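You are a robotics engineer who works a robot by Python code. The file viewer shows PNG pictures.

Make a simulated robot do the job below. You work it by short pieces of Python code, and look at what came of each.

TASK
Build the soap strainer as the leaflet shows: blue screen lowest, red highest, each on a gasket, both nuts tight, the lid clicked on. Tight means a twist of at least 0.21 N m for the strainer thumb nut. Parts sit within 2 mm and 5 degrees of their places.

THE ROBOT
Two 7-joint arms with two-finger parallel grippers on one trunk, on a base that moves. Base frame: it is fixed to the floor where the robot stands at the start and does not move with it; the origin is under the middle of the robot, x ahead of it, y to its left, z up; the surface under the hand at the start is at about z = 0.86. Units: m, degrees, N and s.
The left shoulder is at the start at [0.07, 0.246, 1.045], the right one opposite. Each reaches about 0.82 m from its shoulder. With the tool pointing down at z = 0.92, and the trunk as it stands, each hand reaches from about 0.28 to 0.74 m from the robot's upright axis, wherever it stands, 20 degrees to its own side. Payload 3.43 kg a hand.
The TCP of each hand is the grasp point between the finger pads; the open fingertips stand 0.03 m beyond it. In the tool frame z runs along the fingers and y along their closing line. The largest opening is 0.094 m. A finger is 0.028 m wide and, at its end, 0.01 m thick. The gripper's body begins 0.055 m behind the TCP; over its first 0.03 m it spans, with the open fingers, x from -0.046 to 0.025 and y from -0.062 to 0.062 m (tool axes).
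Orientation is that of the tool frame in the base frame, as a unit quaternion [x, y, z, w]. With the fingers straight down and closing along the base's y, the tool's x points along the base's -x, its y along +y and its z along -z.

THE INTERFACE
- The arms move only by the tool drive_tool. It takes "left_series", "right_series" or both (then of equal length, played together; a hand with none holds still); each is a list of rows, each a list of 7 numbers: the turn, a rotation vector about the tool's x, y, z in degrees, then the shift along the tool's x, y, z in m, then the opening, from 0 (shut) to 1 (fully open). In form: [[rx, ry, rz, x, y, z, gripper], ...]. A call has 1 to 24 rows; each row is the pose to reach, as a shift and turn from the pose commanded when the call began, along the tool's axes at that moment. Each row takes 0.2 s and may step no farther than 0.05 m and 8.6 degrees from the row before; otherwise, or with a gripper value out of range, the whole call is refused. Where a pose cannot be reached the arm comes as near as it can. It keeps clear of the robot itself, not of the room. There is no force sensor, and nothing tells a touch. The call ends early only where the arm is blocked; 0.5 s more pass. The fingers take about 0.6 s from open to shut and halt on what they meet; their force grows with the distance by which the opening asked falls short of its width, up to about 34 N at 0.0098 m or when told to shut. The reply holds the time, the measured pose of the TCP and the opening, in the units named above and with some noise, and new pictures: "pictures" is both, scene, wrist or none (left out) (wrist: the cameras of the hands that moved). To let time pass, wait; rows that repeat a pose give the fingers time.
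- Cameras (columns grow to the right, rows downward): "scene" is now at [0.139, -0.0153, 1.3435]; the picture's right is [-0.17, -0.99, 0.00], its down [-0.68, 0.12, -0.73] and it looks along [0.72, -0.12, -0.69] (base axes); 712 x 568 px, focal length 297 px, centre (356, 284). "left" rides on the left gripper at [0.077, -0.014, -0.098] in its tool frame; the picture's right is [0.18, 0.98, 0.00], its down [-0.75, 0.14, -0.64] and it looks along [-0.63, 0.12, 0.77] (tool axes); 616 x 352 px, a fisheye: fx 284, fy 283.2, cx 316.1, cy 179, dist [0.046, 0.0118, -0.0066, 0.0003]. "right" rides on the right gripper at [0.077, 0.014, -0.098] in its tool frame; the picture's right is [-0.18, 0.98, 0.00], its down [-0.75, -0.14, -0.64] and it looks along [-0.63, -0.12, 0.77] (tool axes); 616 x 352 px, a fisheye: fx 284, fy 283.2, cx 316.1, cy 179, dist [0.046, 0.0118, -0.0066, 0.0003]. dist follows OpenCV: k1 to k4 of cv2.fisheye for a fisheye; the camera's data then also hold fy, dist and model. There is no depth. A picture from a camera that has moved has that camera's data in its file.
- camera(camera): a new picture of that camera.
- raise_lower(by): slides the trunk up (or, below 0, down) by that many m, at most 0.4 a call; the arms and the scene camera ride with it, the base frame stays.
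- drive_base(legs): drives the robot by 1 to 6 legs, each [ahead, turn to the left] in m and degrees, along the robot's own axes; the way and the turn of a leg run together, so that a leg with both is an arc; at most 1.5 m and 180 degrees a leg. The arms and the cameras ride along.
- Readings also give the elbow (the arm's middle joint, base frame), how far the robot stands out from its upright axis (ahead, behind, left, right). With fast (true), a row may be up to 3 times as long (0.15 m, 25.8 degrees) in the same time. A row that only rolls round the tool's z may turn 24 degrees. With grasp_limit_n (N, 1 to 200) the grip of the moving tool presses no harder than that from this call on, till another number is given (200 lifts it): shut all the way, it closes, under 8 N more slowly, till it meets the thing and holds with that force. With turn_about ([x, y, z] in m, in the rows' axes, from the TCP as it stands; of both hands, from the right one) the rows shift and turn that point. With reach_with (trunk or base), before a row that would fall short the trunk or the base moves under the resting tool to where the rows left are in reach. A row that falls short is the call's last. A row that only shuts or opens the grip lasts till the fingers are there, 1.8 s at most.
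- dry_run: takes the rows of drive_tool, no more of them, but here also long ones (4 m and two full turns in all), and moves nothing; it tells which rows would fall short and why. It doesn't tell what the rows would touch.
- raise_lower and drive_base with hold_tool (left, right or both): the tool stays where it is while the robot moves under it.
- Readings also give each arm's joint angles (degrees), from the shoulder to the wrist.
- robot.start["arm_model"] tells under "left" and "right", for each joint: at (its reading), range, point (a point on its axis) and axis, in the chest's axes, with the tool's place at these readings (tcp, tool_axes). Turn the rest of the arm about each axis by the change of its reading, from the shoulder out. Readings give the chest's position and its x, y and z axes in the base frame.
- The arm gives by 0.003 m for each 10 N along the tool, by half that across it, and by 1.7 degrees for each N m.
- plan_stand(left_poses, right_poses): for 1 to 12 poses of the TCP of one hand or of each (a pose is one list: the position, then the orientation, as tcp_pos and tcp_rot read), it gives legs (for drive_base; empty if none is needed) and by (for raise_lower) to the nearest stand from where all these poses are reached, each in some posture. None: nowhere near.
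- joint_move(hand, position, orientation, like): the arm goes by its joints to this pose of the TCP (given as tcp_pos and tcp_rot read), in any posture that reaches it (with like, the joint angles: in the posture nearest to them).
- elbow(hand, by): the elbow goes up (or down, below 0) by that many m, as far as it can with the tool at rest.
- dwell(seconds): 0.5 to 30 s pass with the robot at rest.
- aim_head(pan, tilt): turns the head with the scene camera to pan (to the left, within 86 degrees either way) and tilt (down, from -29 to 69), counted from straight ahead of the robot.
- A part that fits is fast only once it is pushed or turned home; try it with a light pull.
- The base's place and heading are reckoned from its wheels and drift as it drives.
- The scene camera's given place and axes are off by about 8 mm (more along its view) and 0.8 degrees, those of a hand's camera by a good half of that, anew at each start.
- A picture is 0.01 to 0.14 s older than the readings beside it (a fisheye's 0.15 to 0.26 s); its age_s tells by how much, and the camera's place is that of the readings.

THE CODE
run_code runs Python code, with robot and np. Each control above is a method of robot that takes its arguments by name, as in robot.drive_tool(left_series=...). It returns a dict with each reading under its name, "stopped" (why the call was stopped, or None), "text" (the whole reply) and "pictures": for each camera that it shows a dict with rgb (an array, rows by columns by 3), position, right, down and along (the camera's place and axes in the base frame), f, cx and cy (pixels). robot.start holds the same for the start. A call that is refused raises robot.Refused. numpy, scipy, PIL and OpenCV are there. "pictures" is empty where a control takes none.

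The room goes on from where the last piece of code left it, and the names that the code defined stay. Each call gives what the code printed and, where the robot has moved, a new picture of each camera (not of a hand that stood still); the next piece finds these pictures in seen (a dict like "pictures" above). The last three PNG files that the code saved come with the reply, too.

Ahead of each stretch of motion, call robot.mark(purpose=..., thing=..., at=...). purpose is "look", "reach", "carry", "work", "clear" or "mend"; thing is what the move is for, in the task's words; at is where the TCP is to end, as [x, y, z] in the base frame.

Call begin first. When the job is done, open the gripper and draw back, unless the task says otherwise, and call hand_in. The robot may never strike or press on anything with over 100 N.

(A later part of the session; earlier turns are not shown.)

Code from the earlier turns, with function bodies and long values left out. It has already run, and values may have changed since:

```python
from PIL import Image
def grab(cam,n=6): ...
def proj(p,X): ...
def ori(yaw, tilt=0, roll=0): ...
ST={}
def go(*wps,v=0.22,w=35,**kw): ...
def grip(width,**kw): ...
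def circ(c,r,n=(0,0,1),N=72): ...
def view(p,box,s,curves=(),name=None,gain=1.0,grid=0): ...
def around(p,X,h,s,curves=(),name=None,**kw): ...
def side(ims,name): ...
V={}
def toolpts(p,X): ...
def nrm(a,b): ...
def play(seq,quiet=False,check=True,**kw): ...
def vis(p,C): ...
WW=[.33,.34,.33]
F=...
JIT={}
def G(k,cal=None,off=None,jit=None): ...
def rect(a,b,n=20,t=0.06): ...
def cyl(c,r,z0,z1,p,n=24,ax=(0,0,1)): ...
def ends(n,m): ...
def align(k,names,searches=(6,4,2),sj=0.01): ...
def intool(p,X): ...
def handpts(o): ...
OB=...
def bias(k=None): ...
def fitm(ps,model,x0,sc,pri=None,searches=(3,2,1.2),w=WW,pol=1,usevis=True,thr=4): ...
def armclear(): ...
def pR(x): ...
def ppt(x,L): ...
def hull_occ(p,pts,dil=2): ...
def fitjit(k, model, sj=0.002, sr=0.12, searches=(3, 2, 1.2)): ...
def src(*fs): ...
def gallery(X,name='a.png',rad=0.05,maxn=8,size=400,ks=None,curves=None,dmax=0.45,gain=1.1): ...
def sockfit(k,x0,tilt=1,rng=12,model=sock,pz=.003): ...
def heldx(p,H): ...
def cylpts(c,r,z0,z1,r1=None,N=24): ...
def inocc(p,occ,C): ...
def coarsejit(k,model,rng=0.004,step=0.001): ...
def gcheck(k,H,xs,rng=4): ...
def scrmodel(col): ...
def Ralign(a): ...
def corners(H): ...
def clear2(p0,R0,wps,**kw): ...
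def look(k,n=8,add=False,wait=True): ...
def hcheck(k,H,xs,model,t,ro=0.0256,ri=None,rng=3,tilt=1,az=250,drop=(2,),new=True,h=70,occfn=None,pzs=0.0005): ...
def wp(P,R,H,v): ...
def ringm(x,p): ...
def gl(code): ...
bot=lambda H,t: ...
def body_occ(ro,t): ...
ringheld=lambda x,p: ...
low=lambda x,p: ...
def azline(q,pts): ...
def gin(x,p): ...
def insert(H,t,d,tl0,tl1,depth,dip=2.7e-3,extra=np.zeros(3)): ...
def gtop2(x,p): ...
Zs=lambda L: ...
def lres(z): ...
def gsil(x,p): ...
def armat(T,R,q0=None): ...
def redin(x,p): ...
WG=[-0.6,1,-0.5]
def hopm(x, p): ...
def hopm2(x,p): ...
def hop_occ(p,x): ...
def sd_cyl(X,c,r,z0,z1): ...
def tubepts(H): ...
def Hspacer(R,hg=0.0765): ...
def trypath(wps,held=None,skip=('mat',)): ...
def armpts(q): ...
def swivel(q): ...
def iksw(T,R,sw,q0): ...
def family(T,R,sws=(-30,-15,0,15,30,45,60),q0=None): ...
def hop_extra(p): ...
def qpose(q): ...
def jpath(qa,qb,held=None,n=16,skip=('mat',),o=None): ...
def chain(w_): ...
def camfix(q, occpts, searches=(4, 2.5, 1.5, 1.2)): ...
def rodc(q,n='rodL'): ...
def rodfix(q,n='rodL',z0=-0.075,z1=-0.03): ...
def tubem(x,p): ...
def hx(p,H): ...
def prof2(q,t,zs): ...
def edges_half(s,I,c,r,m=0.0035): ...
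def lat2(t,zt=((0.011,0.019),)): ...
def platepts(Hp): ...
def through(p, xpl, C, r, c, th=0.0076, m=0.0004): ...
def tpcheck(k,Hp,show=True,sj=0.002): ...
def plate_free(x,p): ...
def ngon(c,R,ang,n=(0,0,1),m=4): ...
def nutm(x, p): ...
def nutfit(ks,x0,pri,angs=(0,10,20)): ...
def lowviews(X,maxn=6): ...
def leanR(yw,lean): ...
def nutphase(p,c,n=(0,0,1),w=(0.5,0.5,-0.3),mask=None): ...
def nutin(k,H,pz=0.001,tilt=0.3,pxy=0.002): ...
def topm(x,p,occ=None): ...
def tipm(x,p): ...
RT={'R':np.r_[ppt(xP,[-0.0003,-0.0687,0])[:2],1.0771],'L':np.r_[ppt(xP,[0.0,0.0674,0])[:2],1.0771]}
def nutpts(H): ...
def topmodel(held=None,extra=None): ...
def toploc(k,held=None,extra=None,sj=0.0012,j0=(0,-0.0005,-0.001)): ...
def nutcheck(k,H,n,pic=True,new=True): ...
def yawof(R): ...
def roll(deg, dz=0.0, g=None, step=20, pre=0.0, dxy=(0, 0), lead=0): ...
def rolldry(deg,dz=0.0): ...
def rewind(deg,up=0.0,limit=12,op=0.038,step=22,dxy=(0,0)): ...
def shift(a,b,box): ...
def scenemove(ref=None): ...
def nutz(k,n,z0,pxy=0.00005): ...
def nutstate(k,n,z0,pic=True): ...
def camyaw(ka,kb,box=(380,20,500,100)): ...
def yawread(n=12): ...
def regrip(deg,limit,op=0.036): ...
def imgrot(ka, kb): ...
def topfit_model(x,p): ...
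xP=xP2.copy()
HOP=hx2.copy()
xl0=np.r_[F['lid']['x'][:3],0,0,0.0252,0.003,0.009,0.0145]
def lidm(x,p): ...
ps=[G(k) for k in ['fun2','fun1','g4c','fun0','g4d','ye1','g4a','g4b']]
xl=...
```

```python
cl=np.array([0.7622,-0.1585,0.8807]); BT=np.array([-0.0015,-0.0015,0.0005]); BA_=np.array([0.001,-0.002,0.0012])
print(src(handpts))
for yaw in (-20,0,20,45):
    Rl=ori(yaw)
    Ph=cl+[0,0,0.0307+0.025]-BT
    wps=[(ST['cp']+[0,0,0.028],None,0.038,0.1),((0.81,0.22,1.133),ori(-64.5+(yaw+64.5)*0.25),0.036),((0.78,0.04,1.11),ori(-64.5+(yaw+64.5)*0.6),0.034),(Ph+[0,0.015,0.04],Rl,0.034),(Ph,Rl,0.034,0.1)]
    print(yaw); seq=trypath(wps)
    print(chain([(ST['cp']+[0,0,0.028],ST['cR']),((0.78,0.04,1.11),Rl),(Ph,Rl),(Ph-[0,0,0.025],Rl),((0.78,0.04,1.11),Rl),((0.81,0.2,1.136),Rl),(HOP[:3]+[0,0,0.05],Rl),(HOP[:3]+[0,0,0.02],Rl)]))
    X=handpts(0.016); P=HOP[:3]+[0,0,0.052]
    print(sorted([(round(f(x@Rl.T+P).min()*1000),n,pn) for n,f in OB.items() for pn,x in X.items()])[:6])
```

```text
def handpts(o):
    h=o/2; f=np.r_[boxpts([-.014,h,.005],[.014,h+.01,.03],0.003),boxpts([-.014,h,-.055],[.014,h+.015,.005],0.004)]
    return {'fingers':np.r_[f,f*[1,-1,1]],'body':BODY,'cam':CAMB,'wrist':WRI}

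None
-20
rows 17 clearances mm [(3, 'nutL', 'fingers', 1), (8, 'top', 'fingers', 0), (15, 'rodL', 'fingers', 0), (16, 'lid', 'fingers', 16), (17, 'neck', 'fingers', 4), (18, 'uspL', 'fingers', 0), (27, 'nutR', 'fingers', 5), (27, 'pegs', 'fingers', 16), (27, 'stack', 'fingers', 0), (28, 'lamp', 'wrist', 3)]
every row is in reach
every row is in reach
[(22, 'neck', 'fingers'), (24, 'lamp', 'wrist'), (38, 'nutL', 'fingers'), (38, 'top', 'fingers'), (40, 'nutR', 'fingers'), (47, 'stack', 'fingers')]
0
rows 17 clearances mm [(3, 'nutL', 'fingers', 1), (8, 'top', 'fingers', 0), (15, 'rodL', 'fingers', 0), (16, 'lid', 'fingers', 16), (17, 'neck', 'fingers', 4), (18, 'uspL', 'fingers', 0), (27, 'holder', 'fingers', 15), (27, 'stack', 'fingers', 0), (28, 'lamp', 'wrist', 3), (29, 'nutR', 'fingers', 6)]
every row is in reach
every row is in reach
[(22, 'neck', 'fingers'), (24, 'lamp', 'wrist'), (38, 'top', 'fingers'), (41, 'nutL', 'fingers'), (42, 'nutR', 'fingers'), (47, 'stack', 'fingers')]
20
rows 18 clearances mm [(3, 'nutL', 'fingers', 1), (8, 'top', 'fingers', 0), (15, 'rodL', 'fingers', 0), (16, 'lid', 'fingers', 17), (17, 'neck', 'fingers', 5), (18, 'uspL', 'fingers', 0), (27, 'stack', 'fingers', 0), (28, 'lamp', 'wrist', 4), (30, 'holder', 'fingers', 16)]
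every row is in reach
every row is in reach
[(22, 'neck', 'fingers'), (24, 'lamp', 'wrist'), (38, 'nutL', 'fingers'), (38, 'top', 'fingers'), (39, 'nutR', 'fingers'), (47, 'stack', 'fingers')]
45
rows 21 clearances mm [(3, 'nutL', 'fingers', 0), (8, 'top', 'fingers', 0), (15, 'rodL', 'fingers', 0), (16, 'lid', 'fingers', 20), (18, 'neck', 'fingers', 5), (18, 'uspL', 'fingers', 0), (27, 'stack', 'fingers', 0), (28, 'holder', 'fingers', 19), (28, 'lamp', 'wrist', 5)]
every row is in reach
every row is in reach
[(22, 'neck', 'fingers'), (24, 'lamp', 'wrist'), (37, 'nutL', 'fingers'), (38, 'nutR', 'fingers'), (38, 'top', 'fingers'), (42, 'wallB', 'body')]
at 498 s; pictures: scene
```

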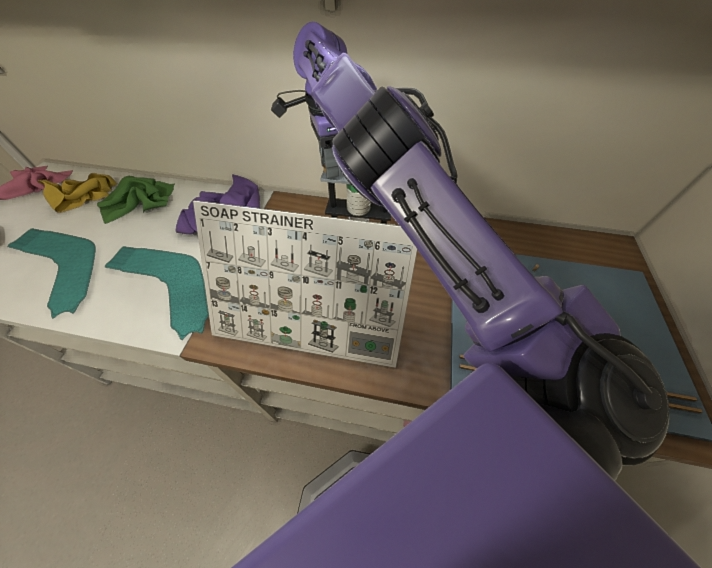

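```python
Rl=ori(0); yaw=0
Ph=cl+[0,0,0.0307+0.025]-BT
wps=[(ST['cp']+[0,0,0.022],None,0.038,0.05),(ST['cp']+[-0.012,-0.004,0.031],None,0.038,0.08),((0.81,0.22,1.135),ori(-48),0.036),((0.78,0.04,1.11),ori(-25),0.034),(Ph+[0,0.015,0.04],Rl,0.034),(Ph,Rl,0.034,0.1)]
seq=trypath(wps); armclear(seq) if False else None
robot.mark(purpose='reach',thing='lid',at=list(map(float,Ph)))
play(seq)
p=look('lid0'); align('lid0',['lid'])
p=G('lid0'); print(bias('lid0'))
around(p,cl,60,7,[C[m] for C,m,o in lidm(xl,p) if m.sum()>1],name='a.png')
```

```text
rows 19 clearances mm [(3, 'nutL', 'fingers', 0), (6, 'top', 'fingers', 0), (14, 'rodL', 'fingers', 0), (16, 'lid', 'fingers', 18), (16, 'uspL', 'fingers', 0), (19, 'neck', 'fingers', 6), (26, 'lamp', 'wrist', 5), (26, 'stack', 'fingers', 0), (27, 'holder', 'fingers', 17), (29, 'nutR', 'fingers', 7)]
every row is in reach
t 501.7 stopped None tcp [ 0.7628 -0.1582  0.9368] err mm [-0.9 -1.2  0.9] deg [ 0.11 -0.11 -0.34] open 0.0342 q [149.6, 31.5, -53.3, 107.7, 25.1, -36.2, -20.2] elbow [0.5889, -0.0697, 1.3969] chest z 1.2045
lid0 tcp [ 0.7633 -0.1581  0.9367] vs cmd mm [-0.4 -1.1  0.8] [ 0.21 -0.29 -0.53]
align lid0 [-1.6 -1.1  1.8] [('lid', 36, 0.18)]
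[-0.002  -0.0022  0.0026]
at 502 s; pictures: scene, right, a.png
```

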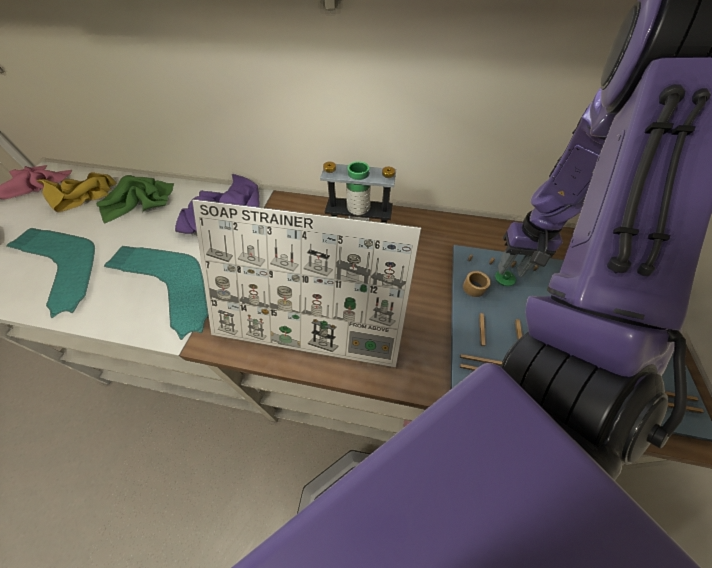

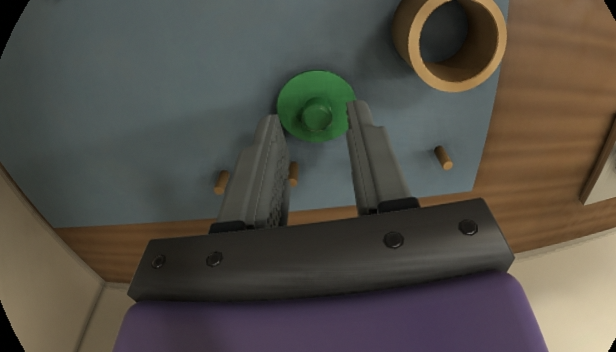

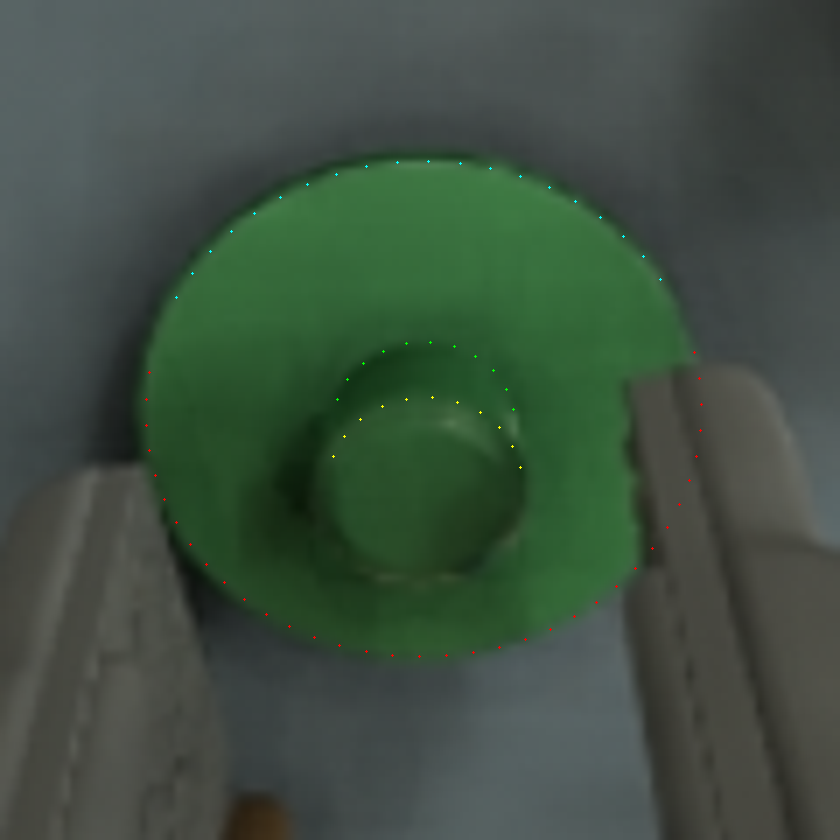

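```python
JIT['lid0']=np.zeros(6); p=G('lid0')
x=fitm([p],lidm,xl,[1e-3]*3+[1,1]+[1e-3]*4,pri=[.01,.01,.01,.1,.1,1e-5,1e-5,1e-5,1e-5])
print(intool(p,x[:3]),x[:3]-xl[:3], p['tp']-V['lid0']['cp'])
x2=fitm([p],lidm,xl,[1e-3]*3+[1,1]+[1e-3]*4,pri=[.01,.01,1e-5,.1,.1,1e-3,1e-5,1e-3,1e-3])
print(intool(p,x2[:3]),x2[:3]-xl[:3])
print([ (k,(JIT[k][:3]*1000).round(1)) for k in list(V)[-30:] if k in JIT and V[k]['cp'][2]<1.0])
print(F['mat'] if 'mat' in F else list(F))
print(p['tR'][:,2], ST['cR'][:,2])
```

```text
fit [ 0.7631 -0.1576  0.8801 -0.0441 -0.0219  0.0245  0.003   0.008   0.0111] sd [0.0002 0.0001 0.0005 0.0988 0.0992 0.     0.     0.     0.    ] n 59 med 0.15 inl 0.92
[0.0004 0.0003 0.0566] [ 0.0009  0.0008 -0.0004] [-0.0004 -0.0011  0.0008]
fit [ 0.7629 -0.1576  0.8805 -0.0374 -0.0222  0.0245  0.003   0.008   0.0107] sd [0.0001 0.0001 0.     0.0996 0.0993 0.0001 0.     0.0002 0.0005] n 58 med 0.14 inl 0.97
[0.0006 0.0003 0.0562] [ 0.0007  0.0009 -0.    ]
[('lid0', array([0., 0., 0.]))]
['red', 'hop', 'g2', 'g1', 'ring1', 'yel', 'blue', 'nut1', 'fun', 'lid', 'g3', 'base', 'rodR', 'rodRt', 'rodL', 'rodLt', 'seat', 'seati', 'cupt', 'sp0', 'sp0b', 'sp0t', 'sp1', 'sp1b', 'sp1t', 'sp2', 'sp2b', 'sp2t', 'sp3', 'sp3b', 'sp3t', 'ring2', 'rodRb', 'rodLb', 'lsp', 'lspb', 'lspt', 'rsp', 'rspb', 'rspt', 'nut2', 'dp', 'dpB', 'dpR', 'dpL', 'gp', 'gpB', 'gpR', 'gpL', 'mid', 'midB', 'midR', 'midL']
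[ 0.0038  0.003  -1.    ] [ 0.  0. -1.]
at 502 s; pictures: none, as the robot has not moved
```

```python
d=p['tR']@np.array([0.0005,0.0003,0.0564-0.0307-0.0006]); print(d)
Pg=ST['cp']+d
robot.mark(purpose='reach',thing='lid',at=list(map(float,Pg)))
go((Pg,None,0.028,0.06))
grip(0.0,grasp_limit_n=25)
p=look('lid1')
H,x=sockfit('lid1',np.r_[toolpts(p,np.array([0,0,0.0313])),0,0,xl[5:]],tilt=0.5,rng=5,model=lidm)
around(p,x[:3],70,6,[C[m] for C,m,o in lidm(x,p) if m.sum()>1],name='a.png')
```

```text
[-0.0004  0.0004 -0.0251]
t 503.3 stopped None tcp [ 0.763  -0.158   0.9121] err mm [-0.3 -1.4  1.3] deg [ 0.11 -0.11 -0.46] open 0.0282 q [146.7, 34.7, -51.1, 106.4, 24.4, -32.8, -21.1] elbow [0.5969, -0.0773, 1.3823] chest z 1.2045
t 504.5 stopped None tcp [ 0.7625 -0.1582  0.9122] err mm [-0.8 -1.6  1.4] deg [ 0.23  0.   -0.23] open 0.0161 q [146.8, 34.7, -51.1, 106.5, 24.2, -32.9, -21.4] elbow [0.5942, -0.0751, 1.3857] chest z 1.2045
lid1 tcp [ 0.7628 -0.158   0.9116] vs cmd mm [-0.5 -1.3  0.8] [ 0.2  -0.12 -0.2 ]
coarse px [ 0. -1.] mm [-0.6  0.1  0. ] score 23.7
fit [ 0.7625 -0.1579  0.88    0.04   -0.0713  0.0245  0.003   0.008   0.0111] sd [0.0003 0.0001 0.0007 0.406  0.4848 0.     0.     0.     0.    ] n 31 med 0.09 inl 0.97
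in tool [ 0.0003 -0.0001  0.0316] [-0.0019  0.0024 -1.    ]
at 505 s; pictures: scene, right, a.png
```

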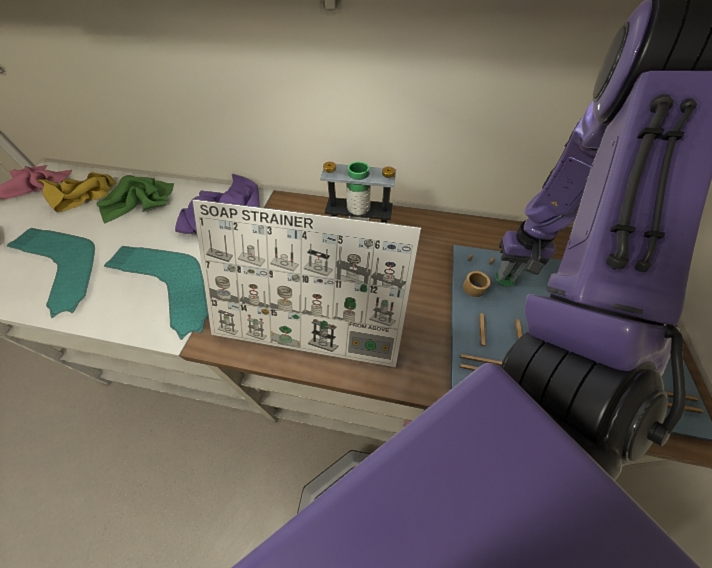

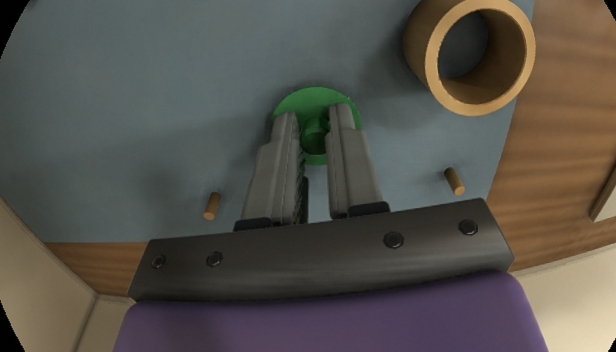

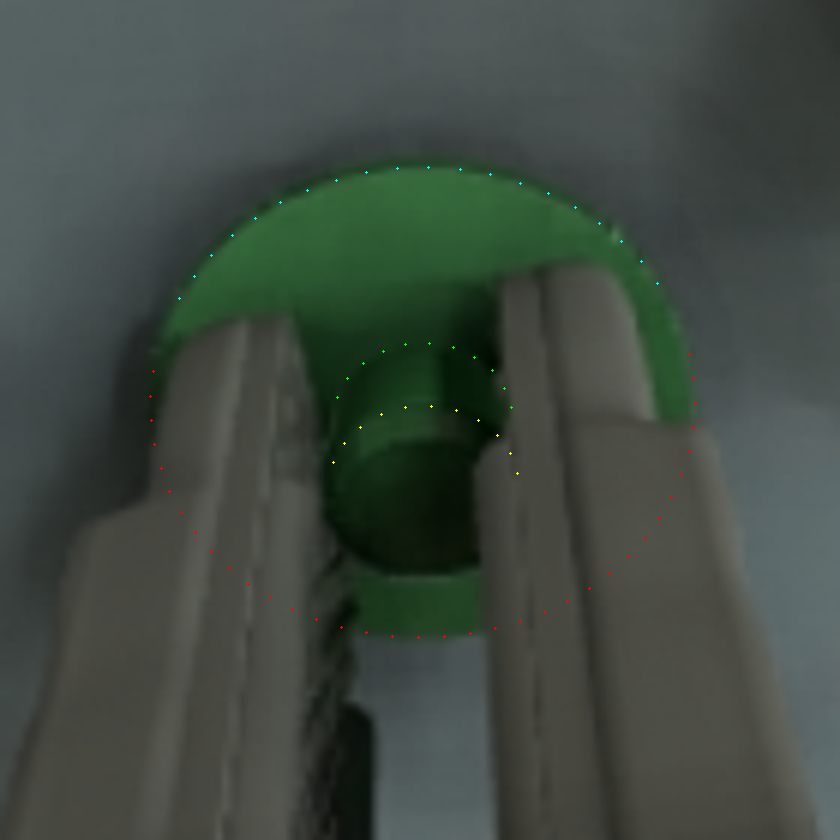

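```python
HL=H; HL['n']=np.array([0,0,-1.])
HELD=np.r_[circ(HL['c'],0.0245,np.array([0,0,1.]),32),circ(HL['c']+[0,0,0.003],0.0245,np.array([0,0,1.]),32),circ(HL['c']+[0,0,0.010],0.0207,np.array([0,0,1.]),32)]
OB.pop('lid',None)
Pv=HOP[:3]+[0,0,0.010+0.006]-Rl@HL['c']-BA_; print(Pv)
wps=[(ST['cp']+[0,0,0.04],None,None,0.12),((0.78,0.02,1.10),),((0.815,0.20,1.139),),(Pv+[-0.01,-0.002,0.007],None,None,0.12),(Pv,None,None,0.05)]
seq=trypath(wps,HELD)
```

```text
[0.8698 0.2315 1.1307]
rows 17 clearances mm [(5, 'neck', 'held', 16), (16, 'neck', 'fingers', 16), (21, 'top', 'held', 16), (22, 'lamp', 'wrist', 12), (24, 'nutR', 'held', 11), (27, 'pegs', 'held', 1), (28, 'holder', 'held', 3), (28, 'nutL', 'held', 16)]
every row is in reach
at 505 s; pictures: scene
```

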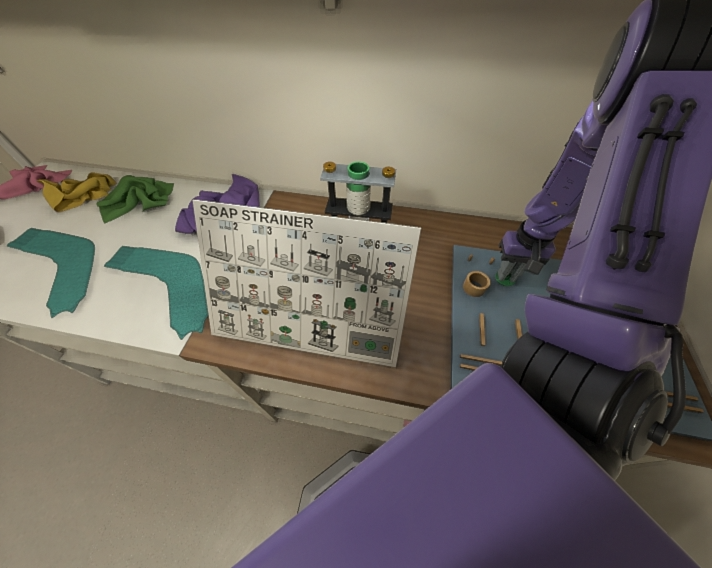

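```python
Lref=grab('left',8); Sref=grab('scene',8)
robot.mark(purpose='carry',thing='lid',at=list(map(float,Pv)))
play(seq)
p=look('lid2')
H2,x=sockfit('lid2',heldx(p,HL),tilt=0.5,rng=3,model=lidm)
p,cv=toploc('lid2',HELD)
print('lid axis - neck',((toolpts(p,H2['c'])-HOP[:3])*1000).round(1), p['tR'][:,2])
x=heldx(p,H2)
around(p,HOP[:3],170,3,cv+[C[m] for C,m,o in lidm(x,p) if m.sum()>1],name='a.png')
around(p,HOP[:3],70,7,name='b.png',gain=1.3)
L2=grab('left',8); side([Image.fromarray(Lref['rgb']),Image.fromarray(L2['rgb'])],'c.png')
```

```text
t 509.0 stopped None tcp [0.8702 0.2298 1.134 ] err mm [ 0.4 -1.7  3.3] deg [ 0.11 -0.11 -0.23] open 0.0161 q [130.7, 1.6, -26.3, 57.7, 46.3, -91.1, 46.2] elbow [0.5601, 0.1091, 1.374] chest z 1.2048
lid2 tcp [0.8708 0.2304 1.1326] vs cmd mm [ 1.  -1.1  1.9] [ 0.21 -0.12 -0.15]
coarse px [ 0.5 -0.5] mm [-0.3  0.3  0. ] score 29.2
fit [ 0.8694  0.2309  1.1021 -0.4127 -0.2048  0.0245  0.003   0.008   0.0111] sd [0.0004 0.0002 0.0007 0.4294 0.4937 0.     0.     0.     0.    ] n 31 med 0.54 inl 0.42
in tool [0.0015 0.0004 0.0305] [ 0.0052 -0.0006 -1.    ]
coarse jit mm [ 1.5 -1.5 -1. ]
jit [ 0.0013 -0.0011 -0.0013 -0.0223  0.0204  0.0081] sd [0.0002 0.0002 0.0002 0.0911 0.0952 0.0879] [(33, 0.12), (0, 0), (2, 0.05), (0, 0), (2, 0.68)]
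true-cmd [ 2.4 -2.2  0.6]
lid axis - neck [ 0.3  0.4 16.5] [ 0.0017  0.0027 -1.    ]
at 509 s; pictures: scene, right, a.png, b.png, c.png
```

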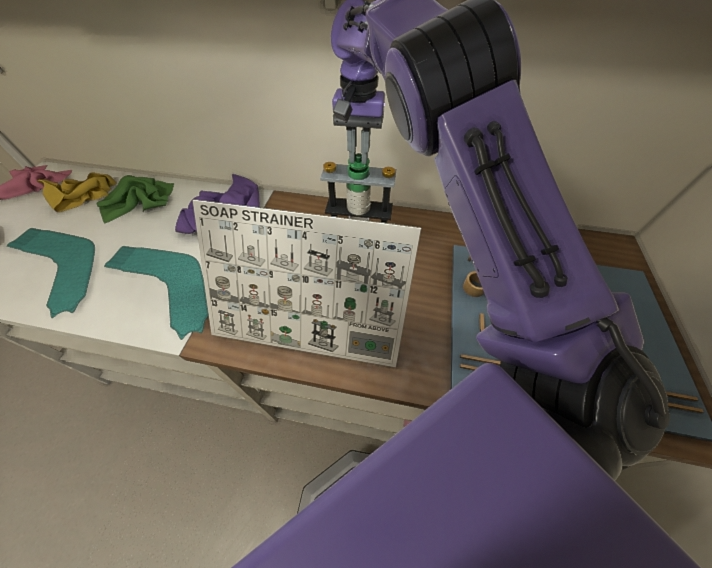

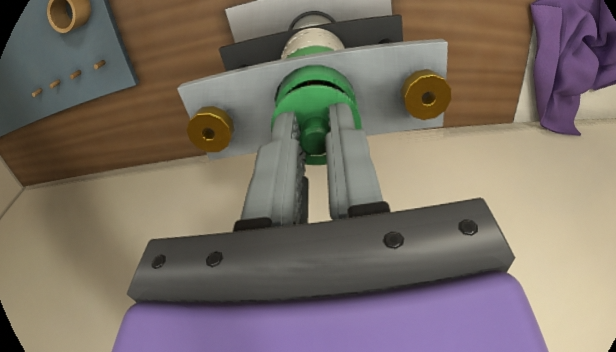

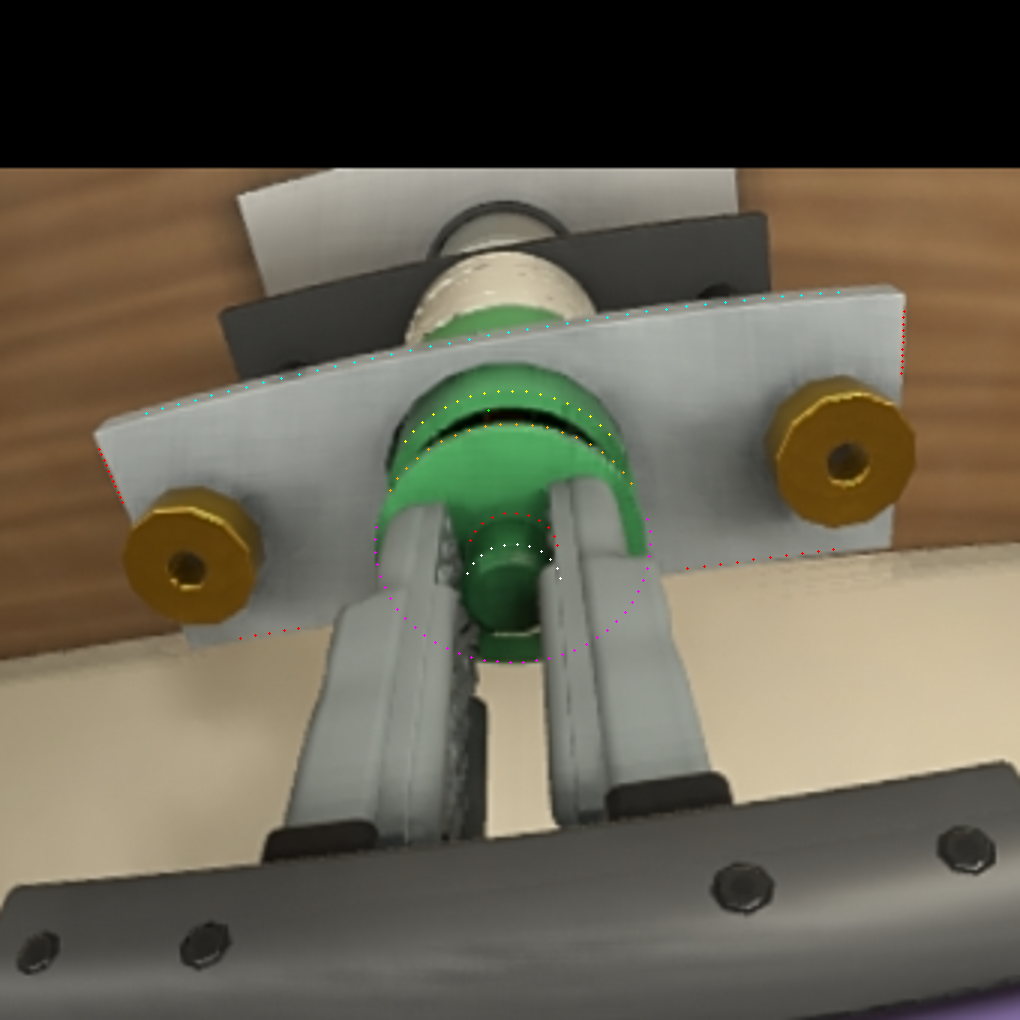

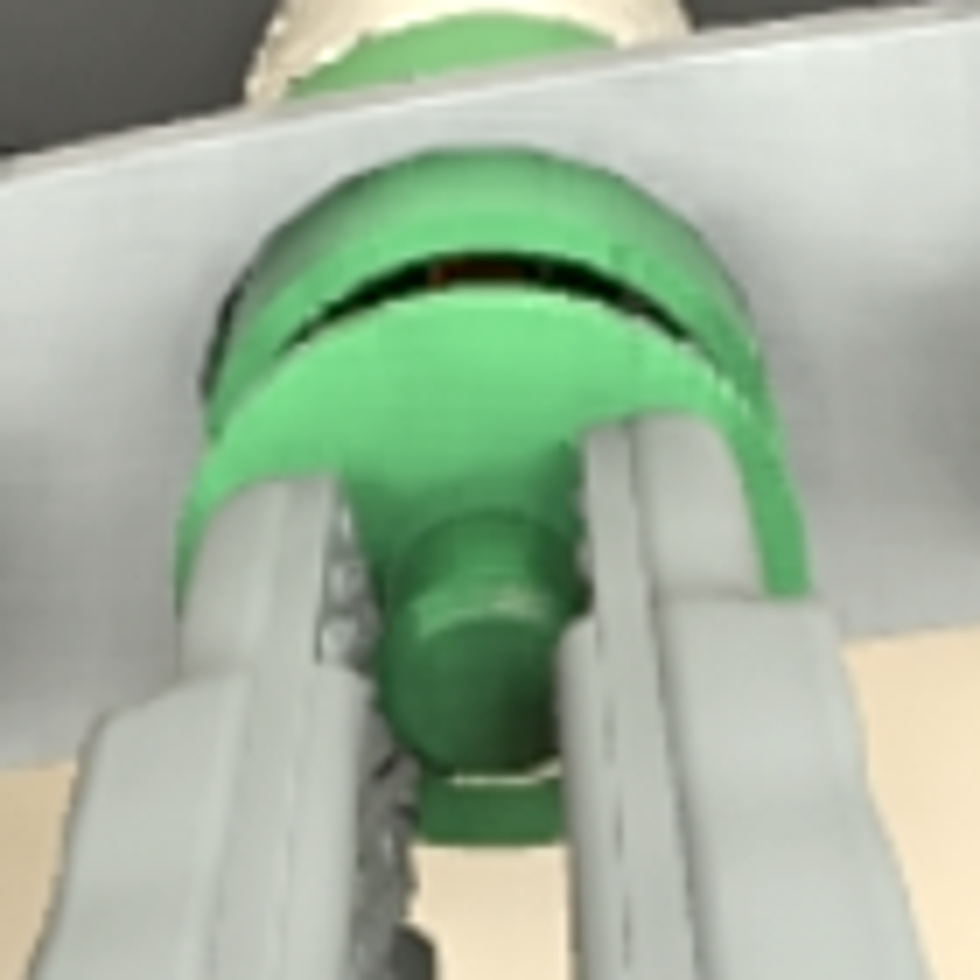

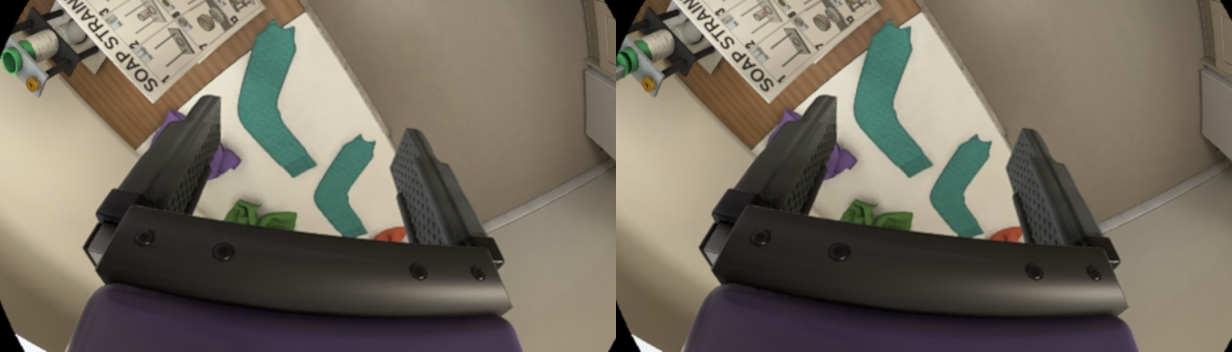

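```python
p=G('lid2'); p1=G('lid1')
def neckm(x,p):
    c=np.array(x[:3]); v=p['position']-c; v[2]=0; v/=np.linalg.norm(v)
    I=circ(c,0.021,np.array([0,0,1.]),180); tw=(I-c)@v/0.021
    B=circ(np.r_[c[:2],1.0688],x[5],np.array([0,0,1.]),180)
    return [(I,tw>0.8,dict(w=[0,1,0],pol=1,thr=5)),(B,tw>0.35,dict(w=WG,pol=-1,thr=5))]
xn=fitm([p],neckm,np.r_[HOP[:3],0,0,0.0243],[1e-3]*3+[1,1,1e-3],pri=[.003,.003,.0003,1e-3,1e-3,1e-4],usevis=False,searches=(2,1.5,1.2))
print((xn[:3]-HOP[:3])*1000)
def lidn(x,p):
    n=nrm(x[3],x[4]); c=np.array(x[:3]); T=circ(c,x[5],n,180)
    v=p['position']-c; v-=n*(v@n); v/=np.linalg.norm(v); tw=(T-c)@v/x[5]
    return [(T,tw>0.8,dict(w=[0,1,0],pol=-1,thr=5)),(T,(tw<0.1)&vis(p,T),dict(w=WG,pol=-1,thr=5))]
for k in ['lid1','lid2']:
    q=G(k); x=fitm([q],lidn,heldx(q,HL),[1e-3]*3+[1,1]+[1e-3]*4,pri=[.003,.003,.0005,.1,.1]+[1e-5]*4,usevis=False,searches=(2,1.5,1.2)); print(k,intool(q,x[:3]))
print('lid-neck',(x[:3]-xn[:3])*1000, (toolpts(p,HL['c'])-xn[:3])*1000)
cv=[C[m] for C,m,o in neckm(xn,p)+lidn(x,p)]
a=around(p,HOP[:3]+[0,0,0.01],60,8,cv,gain=1.1)
q=G('lid1'); u,v=proj(p,HOP[:3]+[0,0,0.01]); b=view(q,(round(u)-60,round(v)-60,round(u)+60,round(v)+60),8,[proj(p,c) for c in cv[2:]],gain=1.5)
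side([a,b],'a.png')
```

```text
fit [0.87   0.2292 1.0844 0.     0.     0.0244] sd [0.0001 0.0001 0.0002 0.001  0.001  0.0001] n 105 med 0.21 inl 0.85
[-0.4186 -0.1586  0.1962]
fit [ 0.7626 -0.158   0.8798 -0.0639 -0.2123  0.0245  0.003   0.008   0.0111] sd [0.0002 0.0002 0.0003 0.0981 0.0999 0.     0.     0.     0.    ] n 49 med 0.09 inl 1.0
lid1 [ 0.0003 -0.0002  0.0318]
fit [ 0.8707  0.2294  1.1    -0.1196 -0.1484  0.0245  0.003   0.008   0.0111] sd [0.0002 0.0002 0.0004 0.0994 0.1    0.     0.     0.     0.    ] n 48 med 0.18 inl 0.77
lid2 [0.0015 0.     0.0313]
lid-neck [ 0.6745  0.1599 15.5595] [ 1.8276  0.044  15.1756]
at 509 s; pictures: a.png
```

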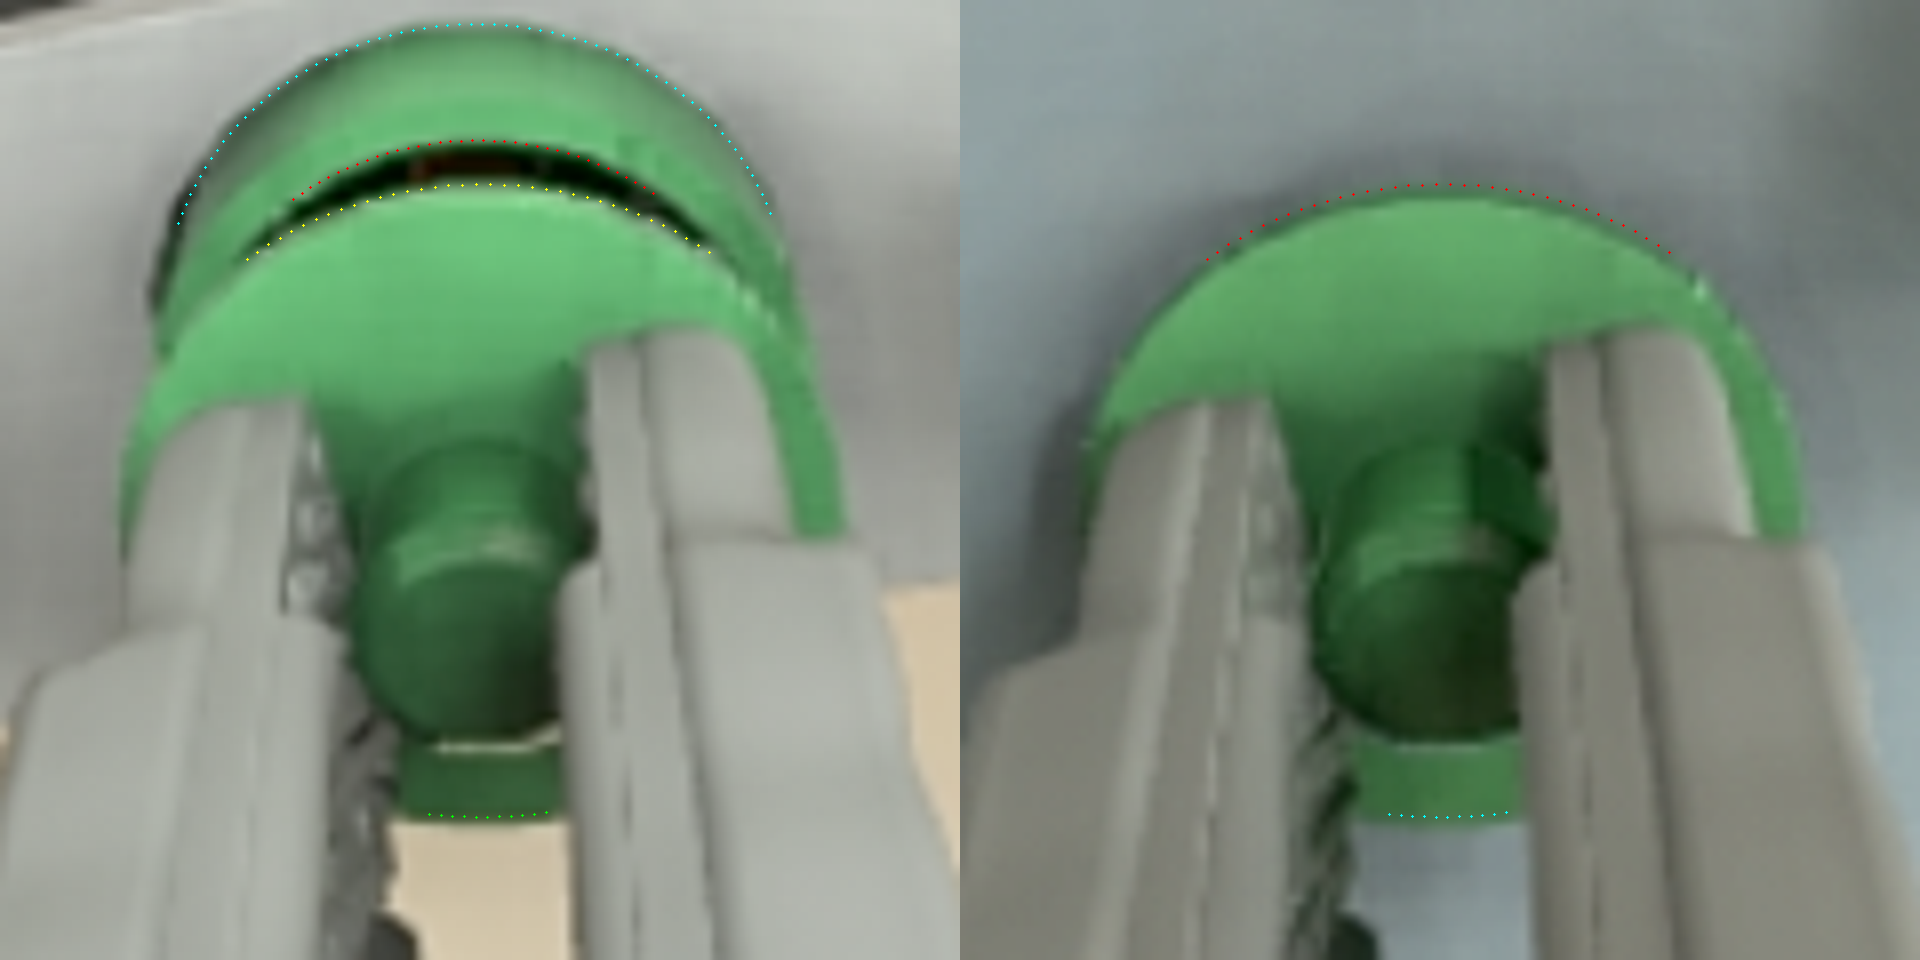

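```python
HL['c']=np.array([0.0003,-0.00015,0.0317])
Pn=ST['cp']+[-0.0016,0.0,-0.0042]
robot.mark(purpose='carry',thing='lid',at=list(map(float,Pn)))
go((Pn,None,None,0.02))
def lidloc(k,show_=True):
    look(k); p,cv=toploc(k,HELD,j0=(0.0012,-0.0011,-0.0013))
    def nb(x,p): return neckm(x,p)[1:]
    xn=fitm([p],nb,np.r_[HOP[:3],0,0,0.0244],[1e-3]*3+[1,1,1e-3],pri=[.003,.003,1e-5,1e-3,1e-3,1e-4],usevis=False,searches=(2,1.5,1.2))
    print('neck-HOP',((xn[:3]-HOP[:3])*1000).round(1),'lid-neck',((toolpts(p,HL['c'])-xn[:3])*1000).round(1),'tool axis',p['tR'][:,2])
    x=heldx(p,HL)
    a=around(p,toolpts(p,HL['c'])+[0,0,-0.005],60,8,[C[m] for C,m,o in nb(xn,p)+lidn(x,p)],gain=1.1)
    b=around(p,toolpts(p,HL['c'])+[0,0,-0.005],160,3,cv)
    side([a,b],'a.png'); return p,xn
p,xn=lidloc('lid3')
```

```text
t 510.5 stopped None tcp [0.8697 0.2287 1.1278] err mm [ 1.5 -2.8  1.3] deg [ 0.11  0.   -0.23] open 0.0161 q [130.7, 1.4, -26.3, 58.8, 46.1, -90.0, 45.6] elbow [0.5586, 0.113, 1.3729] chest z 1.2048
lid3 tcp [0.8696 0.2295 1.1278] vs cmd mm [ 1.5 -2.   1.3] [ 0.3  -0.16 -0.19]
coarse jit mm [ 2.2 -1.6 -1.3]
jit [ 0.0015 -0.      0.0004 -0.0266 -0.0086  0.0932] sd [0.0003 0.0006 0.001  0.0969 0.0997 0.0679] [(11, 0.09), (38, 0.1), (0, 0), (0, 0), (0, 0)]
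true-cmd [ 3.  -2.   1.7]
fit [0.8712 0.2295 1.0842 0.     0.     0.0245] sd [0.0001 0.0001 0.     0.001  0.001  0.0001] n 70 med 0.21 inl 0.84
neck-HOP [0.8 0.2 0. ] lid-neck [-0.3 -0.1 12.3] tool axis [ 0.0027  0.0035 -1.    ]
at 511 s; pictures: scene, right, a.png
```

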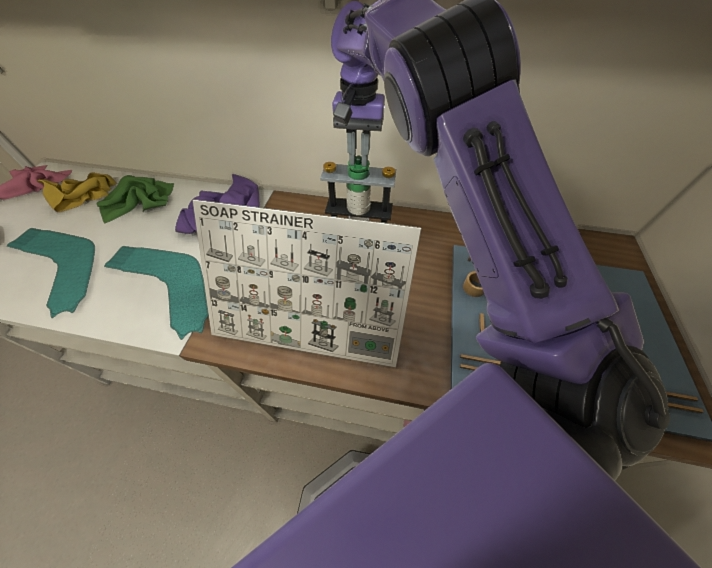

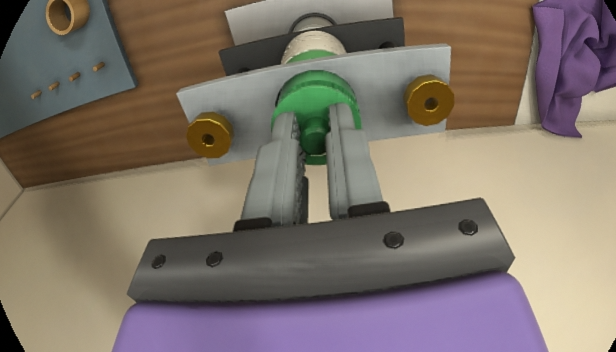

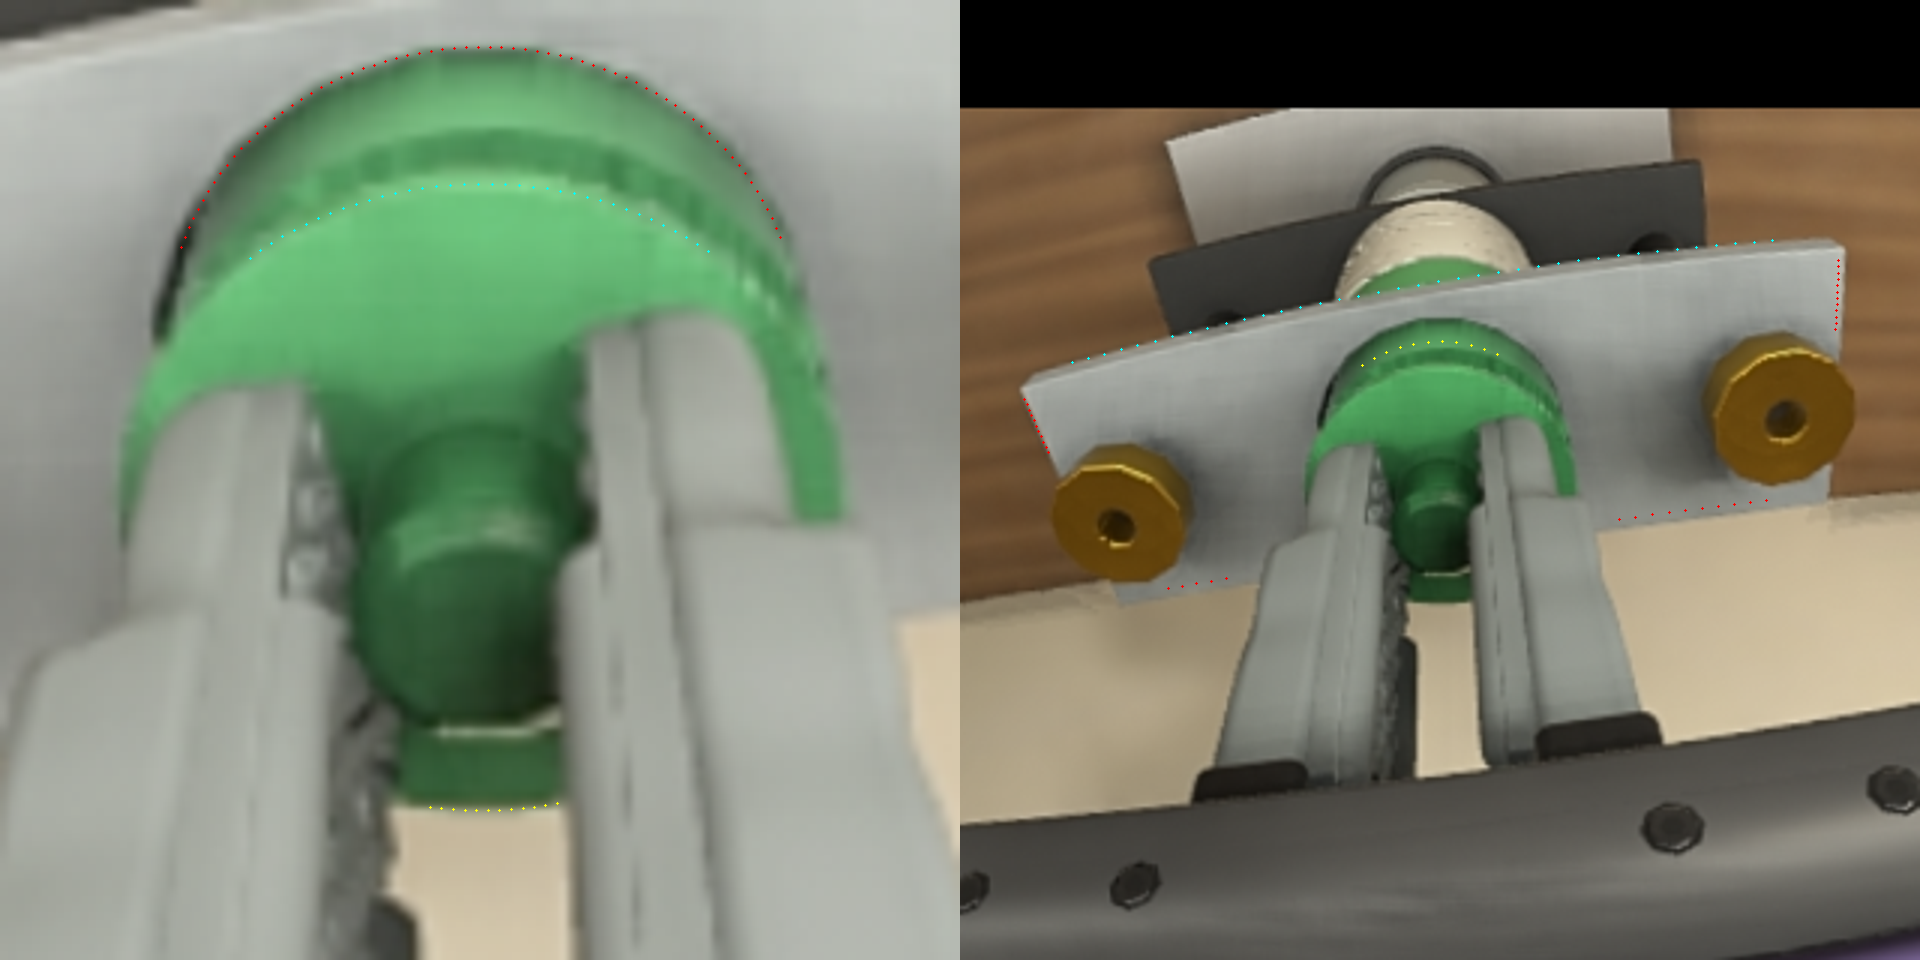

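```python
UP=np.array([0,0,1.]); NT={n:np.r_[RT[n][:2],1.0838] for n in 'RL'}; NR=[0.0148]
def top2(held=None):
    def model(p):
        occ=hull_occ(p,toolpts(p,held),4) if held is not None else np.zeros((352,616),bool)
        fr=lambda C:vis(p,C)&~inocc(p,occ,C)
        x=xP; L=np.c_[rect(x[6],x[7],80),np.zeros(320)]; cam=(p['position']-x[:3])@pR(x); near=np.zeros(320,bool)
        for a,h in((0,x[6]),(1,x[7])):
            for s in(-1,1):
                if cam[a]*s>h: near|=np.abs(L[:,a]-s*h)<1e-5
        C=ppt(x,L); B=ppt(x,L-[0,0,0.0076]); o=hull_occ(p,np.r_[circ(HOP[:3]+[0,0,0.003],0.0255),circ(x[:3],0.0245)],3)
        for n in 'RL': o|=hull_occ(p,cylpts(RT[n],0.0155,1.069,1.086),3)
        k=ends(80,4)
        out=[(C,k&~near&~inocc(p,o,C)&fr(C),dict(w=[-1.5,0,2],pol=-1,thr=3)),(B,k&near&fr(B)&(np.abs(L[:,1])>0.033),dict(w=[0,0,1],pol=-1,thr=8))]
        for n in 'RL':
            T=circ(NT[n],NR[0],UP,48); f=np.sum((p['position']-T)*(T-NT[n]),1)>0
            out.append((T,~f&fr(T),dict(w=[0,0,1],pol=1,thr=8)))
            Bq=circ(np.r_[NT[n][:2],1.0688],NR[0],UP,48)
        return out
    return model
ims=[]
for k in ['lid2','lid3']:
    JIT[k]=np.r_[0.0013,-0.0011,-0.0013,0,0,0]; m2=top2(HELD); coarsejit(k,m2,0.002,0.0005); fitjit(k,m2,sj=0.003,searches=(1.5,1.2,1.0),sr=0.15); p=G(k)
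    def nb(x,p): return neckm(x,p)[1:]
    xn=fitm([p],nb,np.r_[HOP[:3],0,0,0.0244],[1e-3]*3+[1,1,1e-3],pri=[.003,.003,1e-5,1e-3,1e-3,1e-4],usevis=False,searches=(2,1.5,1.2))
    print('neck-HOP',((xn[:3]-HOP[:3])*1000).round(1),'lid-neck',((toolpts(p,HL['c'])-xn[:3])*1000).round(1),'tool axis',p['tR'][:,2], 'bias',bias(k))
    ims.append(view(p,(160,20,480,180),5,[C[m] for C,m,o in m2(p)+nb(xn,p) if m.sum()>1]))
o=Image.new('RGB',(1600,1600)); o.paste(ims[0],(0,0)); o.paste(ims[1],(0,800)); o.save('a.png')
```

```text
coarse jit mm [ 0.3 -1.1 -0.3]
jit [ 0.0002 -0.0011 -0.001  -0.0213 -0.1584  0.1012] sd [0.0002 0.0002 0.0001 0.1172 0.128  0.0671] [(78, 0.2), (44, 0.1), (26, 0.45), (23, 0.32)]
fit [0.8691 0.229  1.0842 0.     0.     0.0245] sd [0.0001 0.0001 0.     0.001  0.001  0.0001] n 70 med 0.21 inl 0.9
neck-HOP [-1.3 -0.4  0. ] lid-neck [ 1.8  0.2 15.6] tool axis [ 0.0048  0.0027 -1.    ] bias [ 0.0013 -0.0022  0.0009]
coarse jit mm [-0.7 -0.6  0.2]
jit [-0.0005 -0.0006 -0.0004 -0.0416 -0.1571  0.1384] sd [0.0002 0.0002 0.0001 0.1164 0.129  0.0677] [(78, 0.19), (44, 0.1), (24, 0.41), (24, 0.35)]
fit [0.869  0.229  1.0842 0.     0.     0.0245] sd [0.0001 0.0001 0.     0.001  0.001  0.0001] n 70 med 0.18 inl 0.89
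neck-HOP [-1.4 -0.4  0. ] lid-neck [-0.1 -0.2 11.4] tool axis [ 0.0053  0.0032 -1.    ] bias [ 0.0009 -0.0026  0.0009]
at 511 s; pictures: a.png
```

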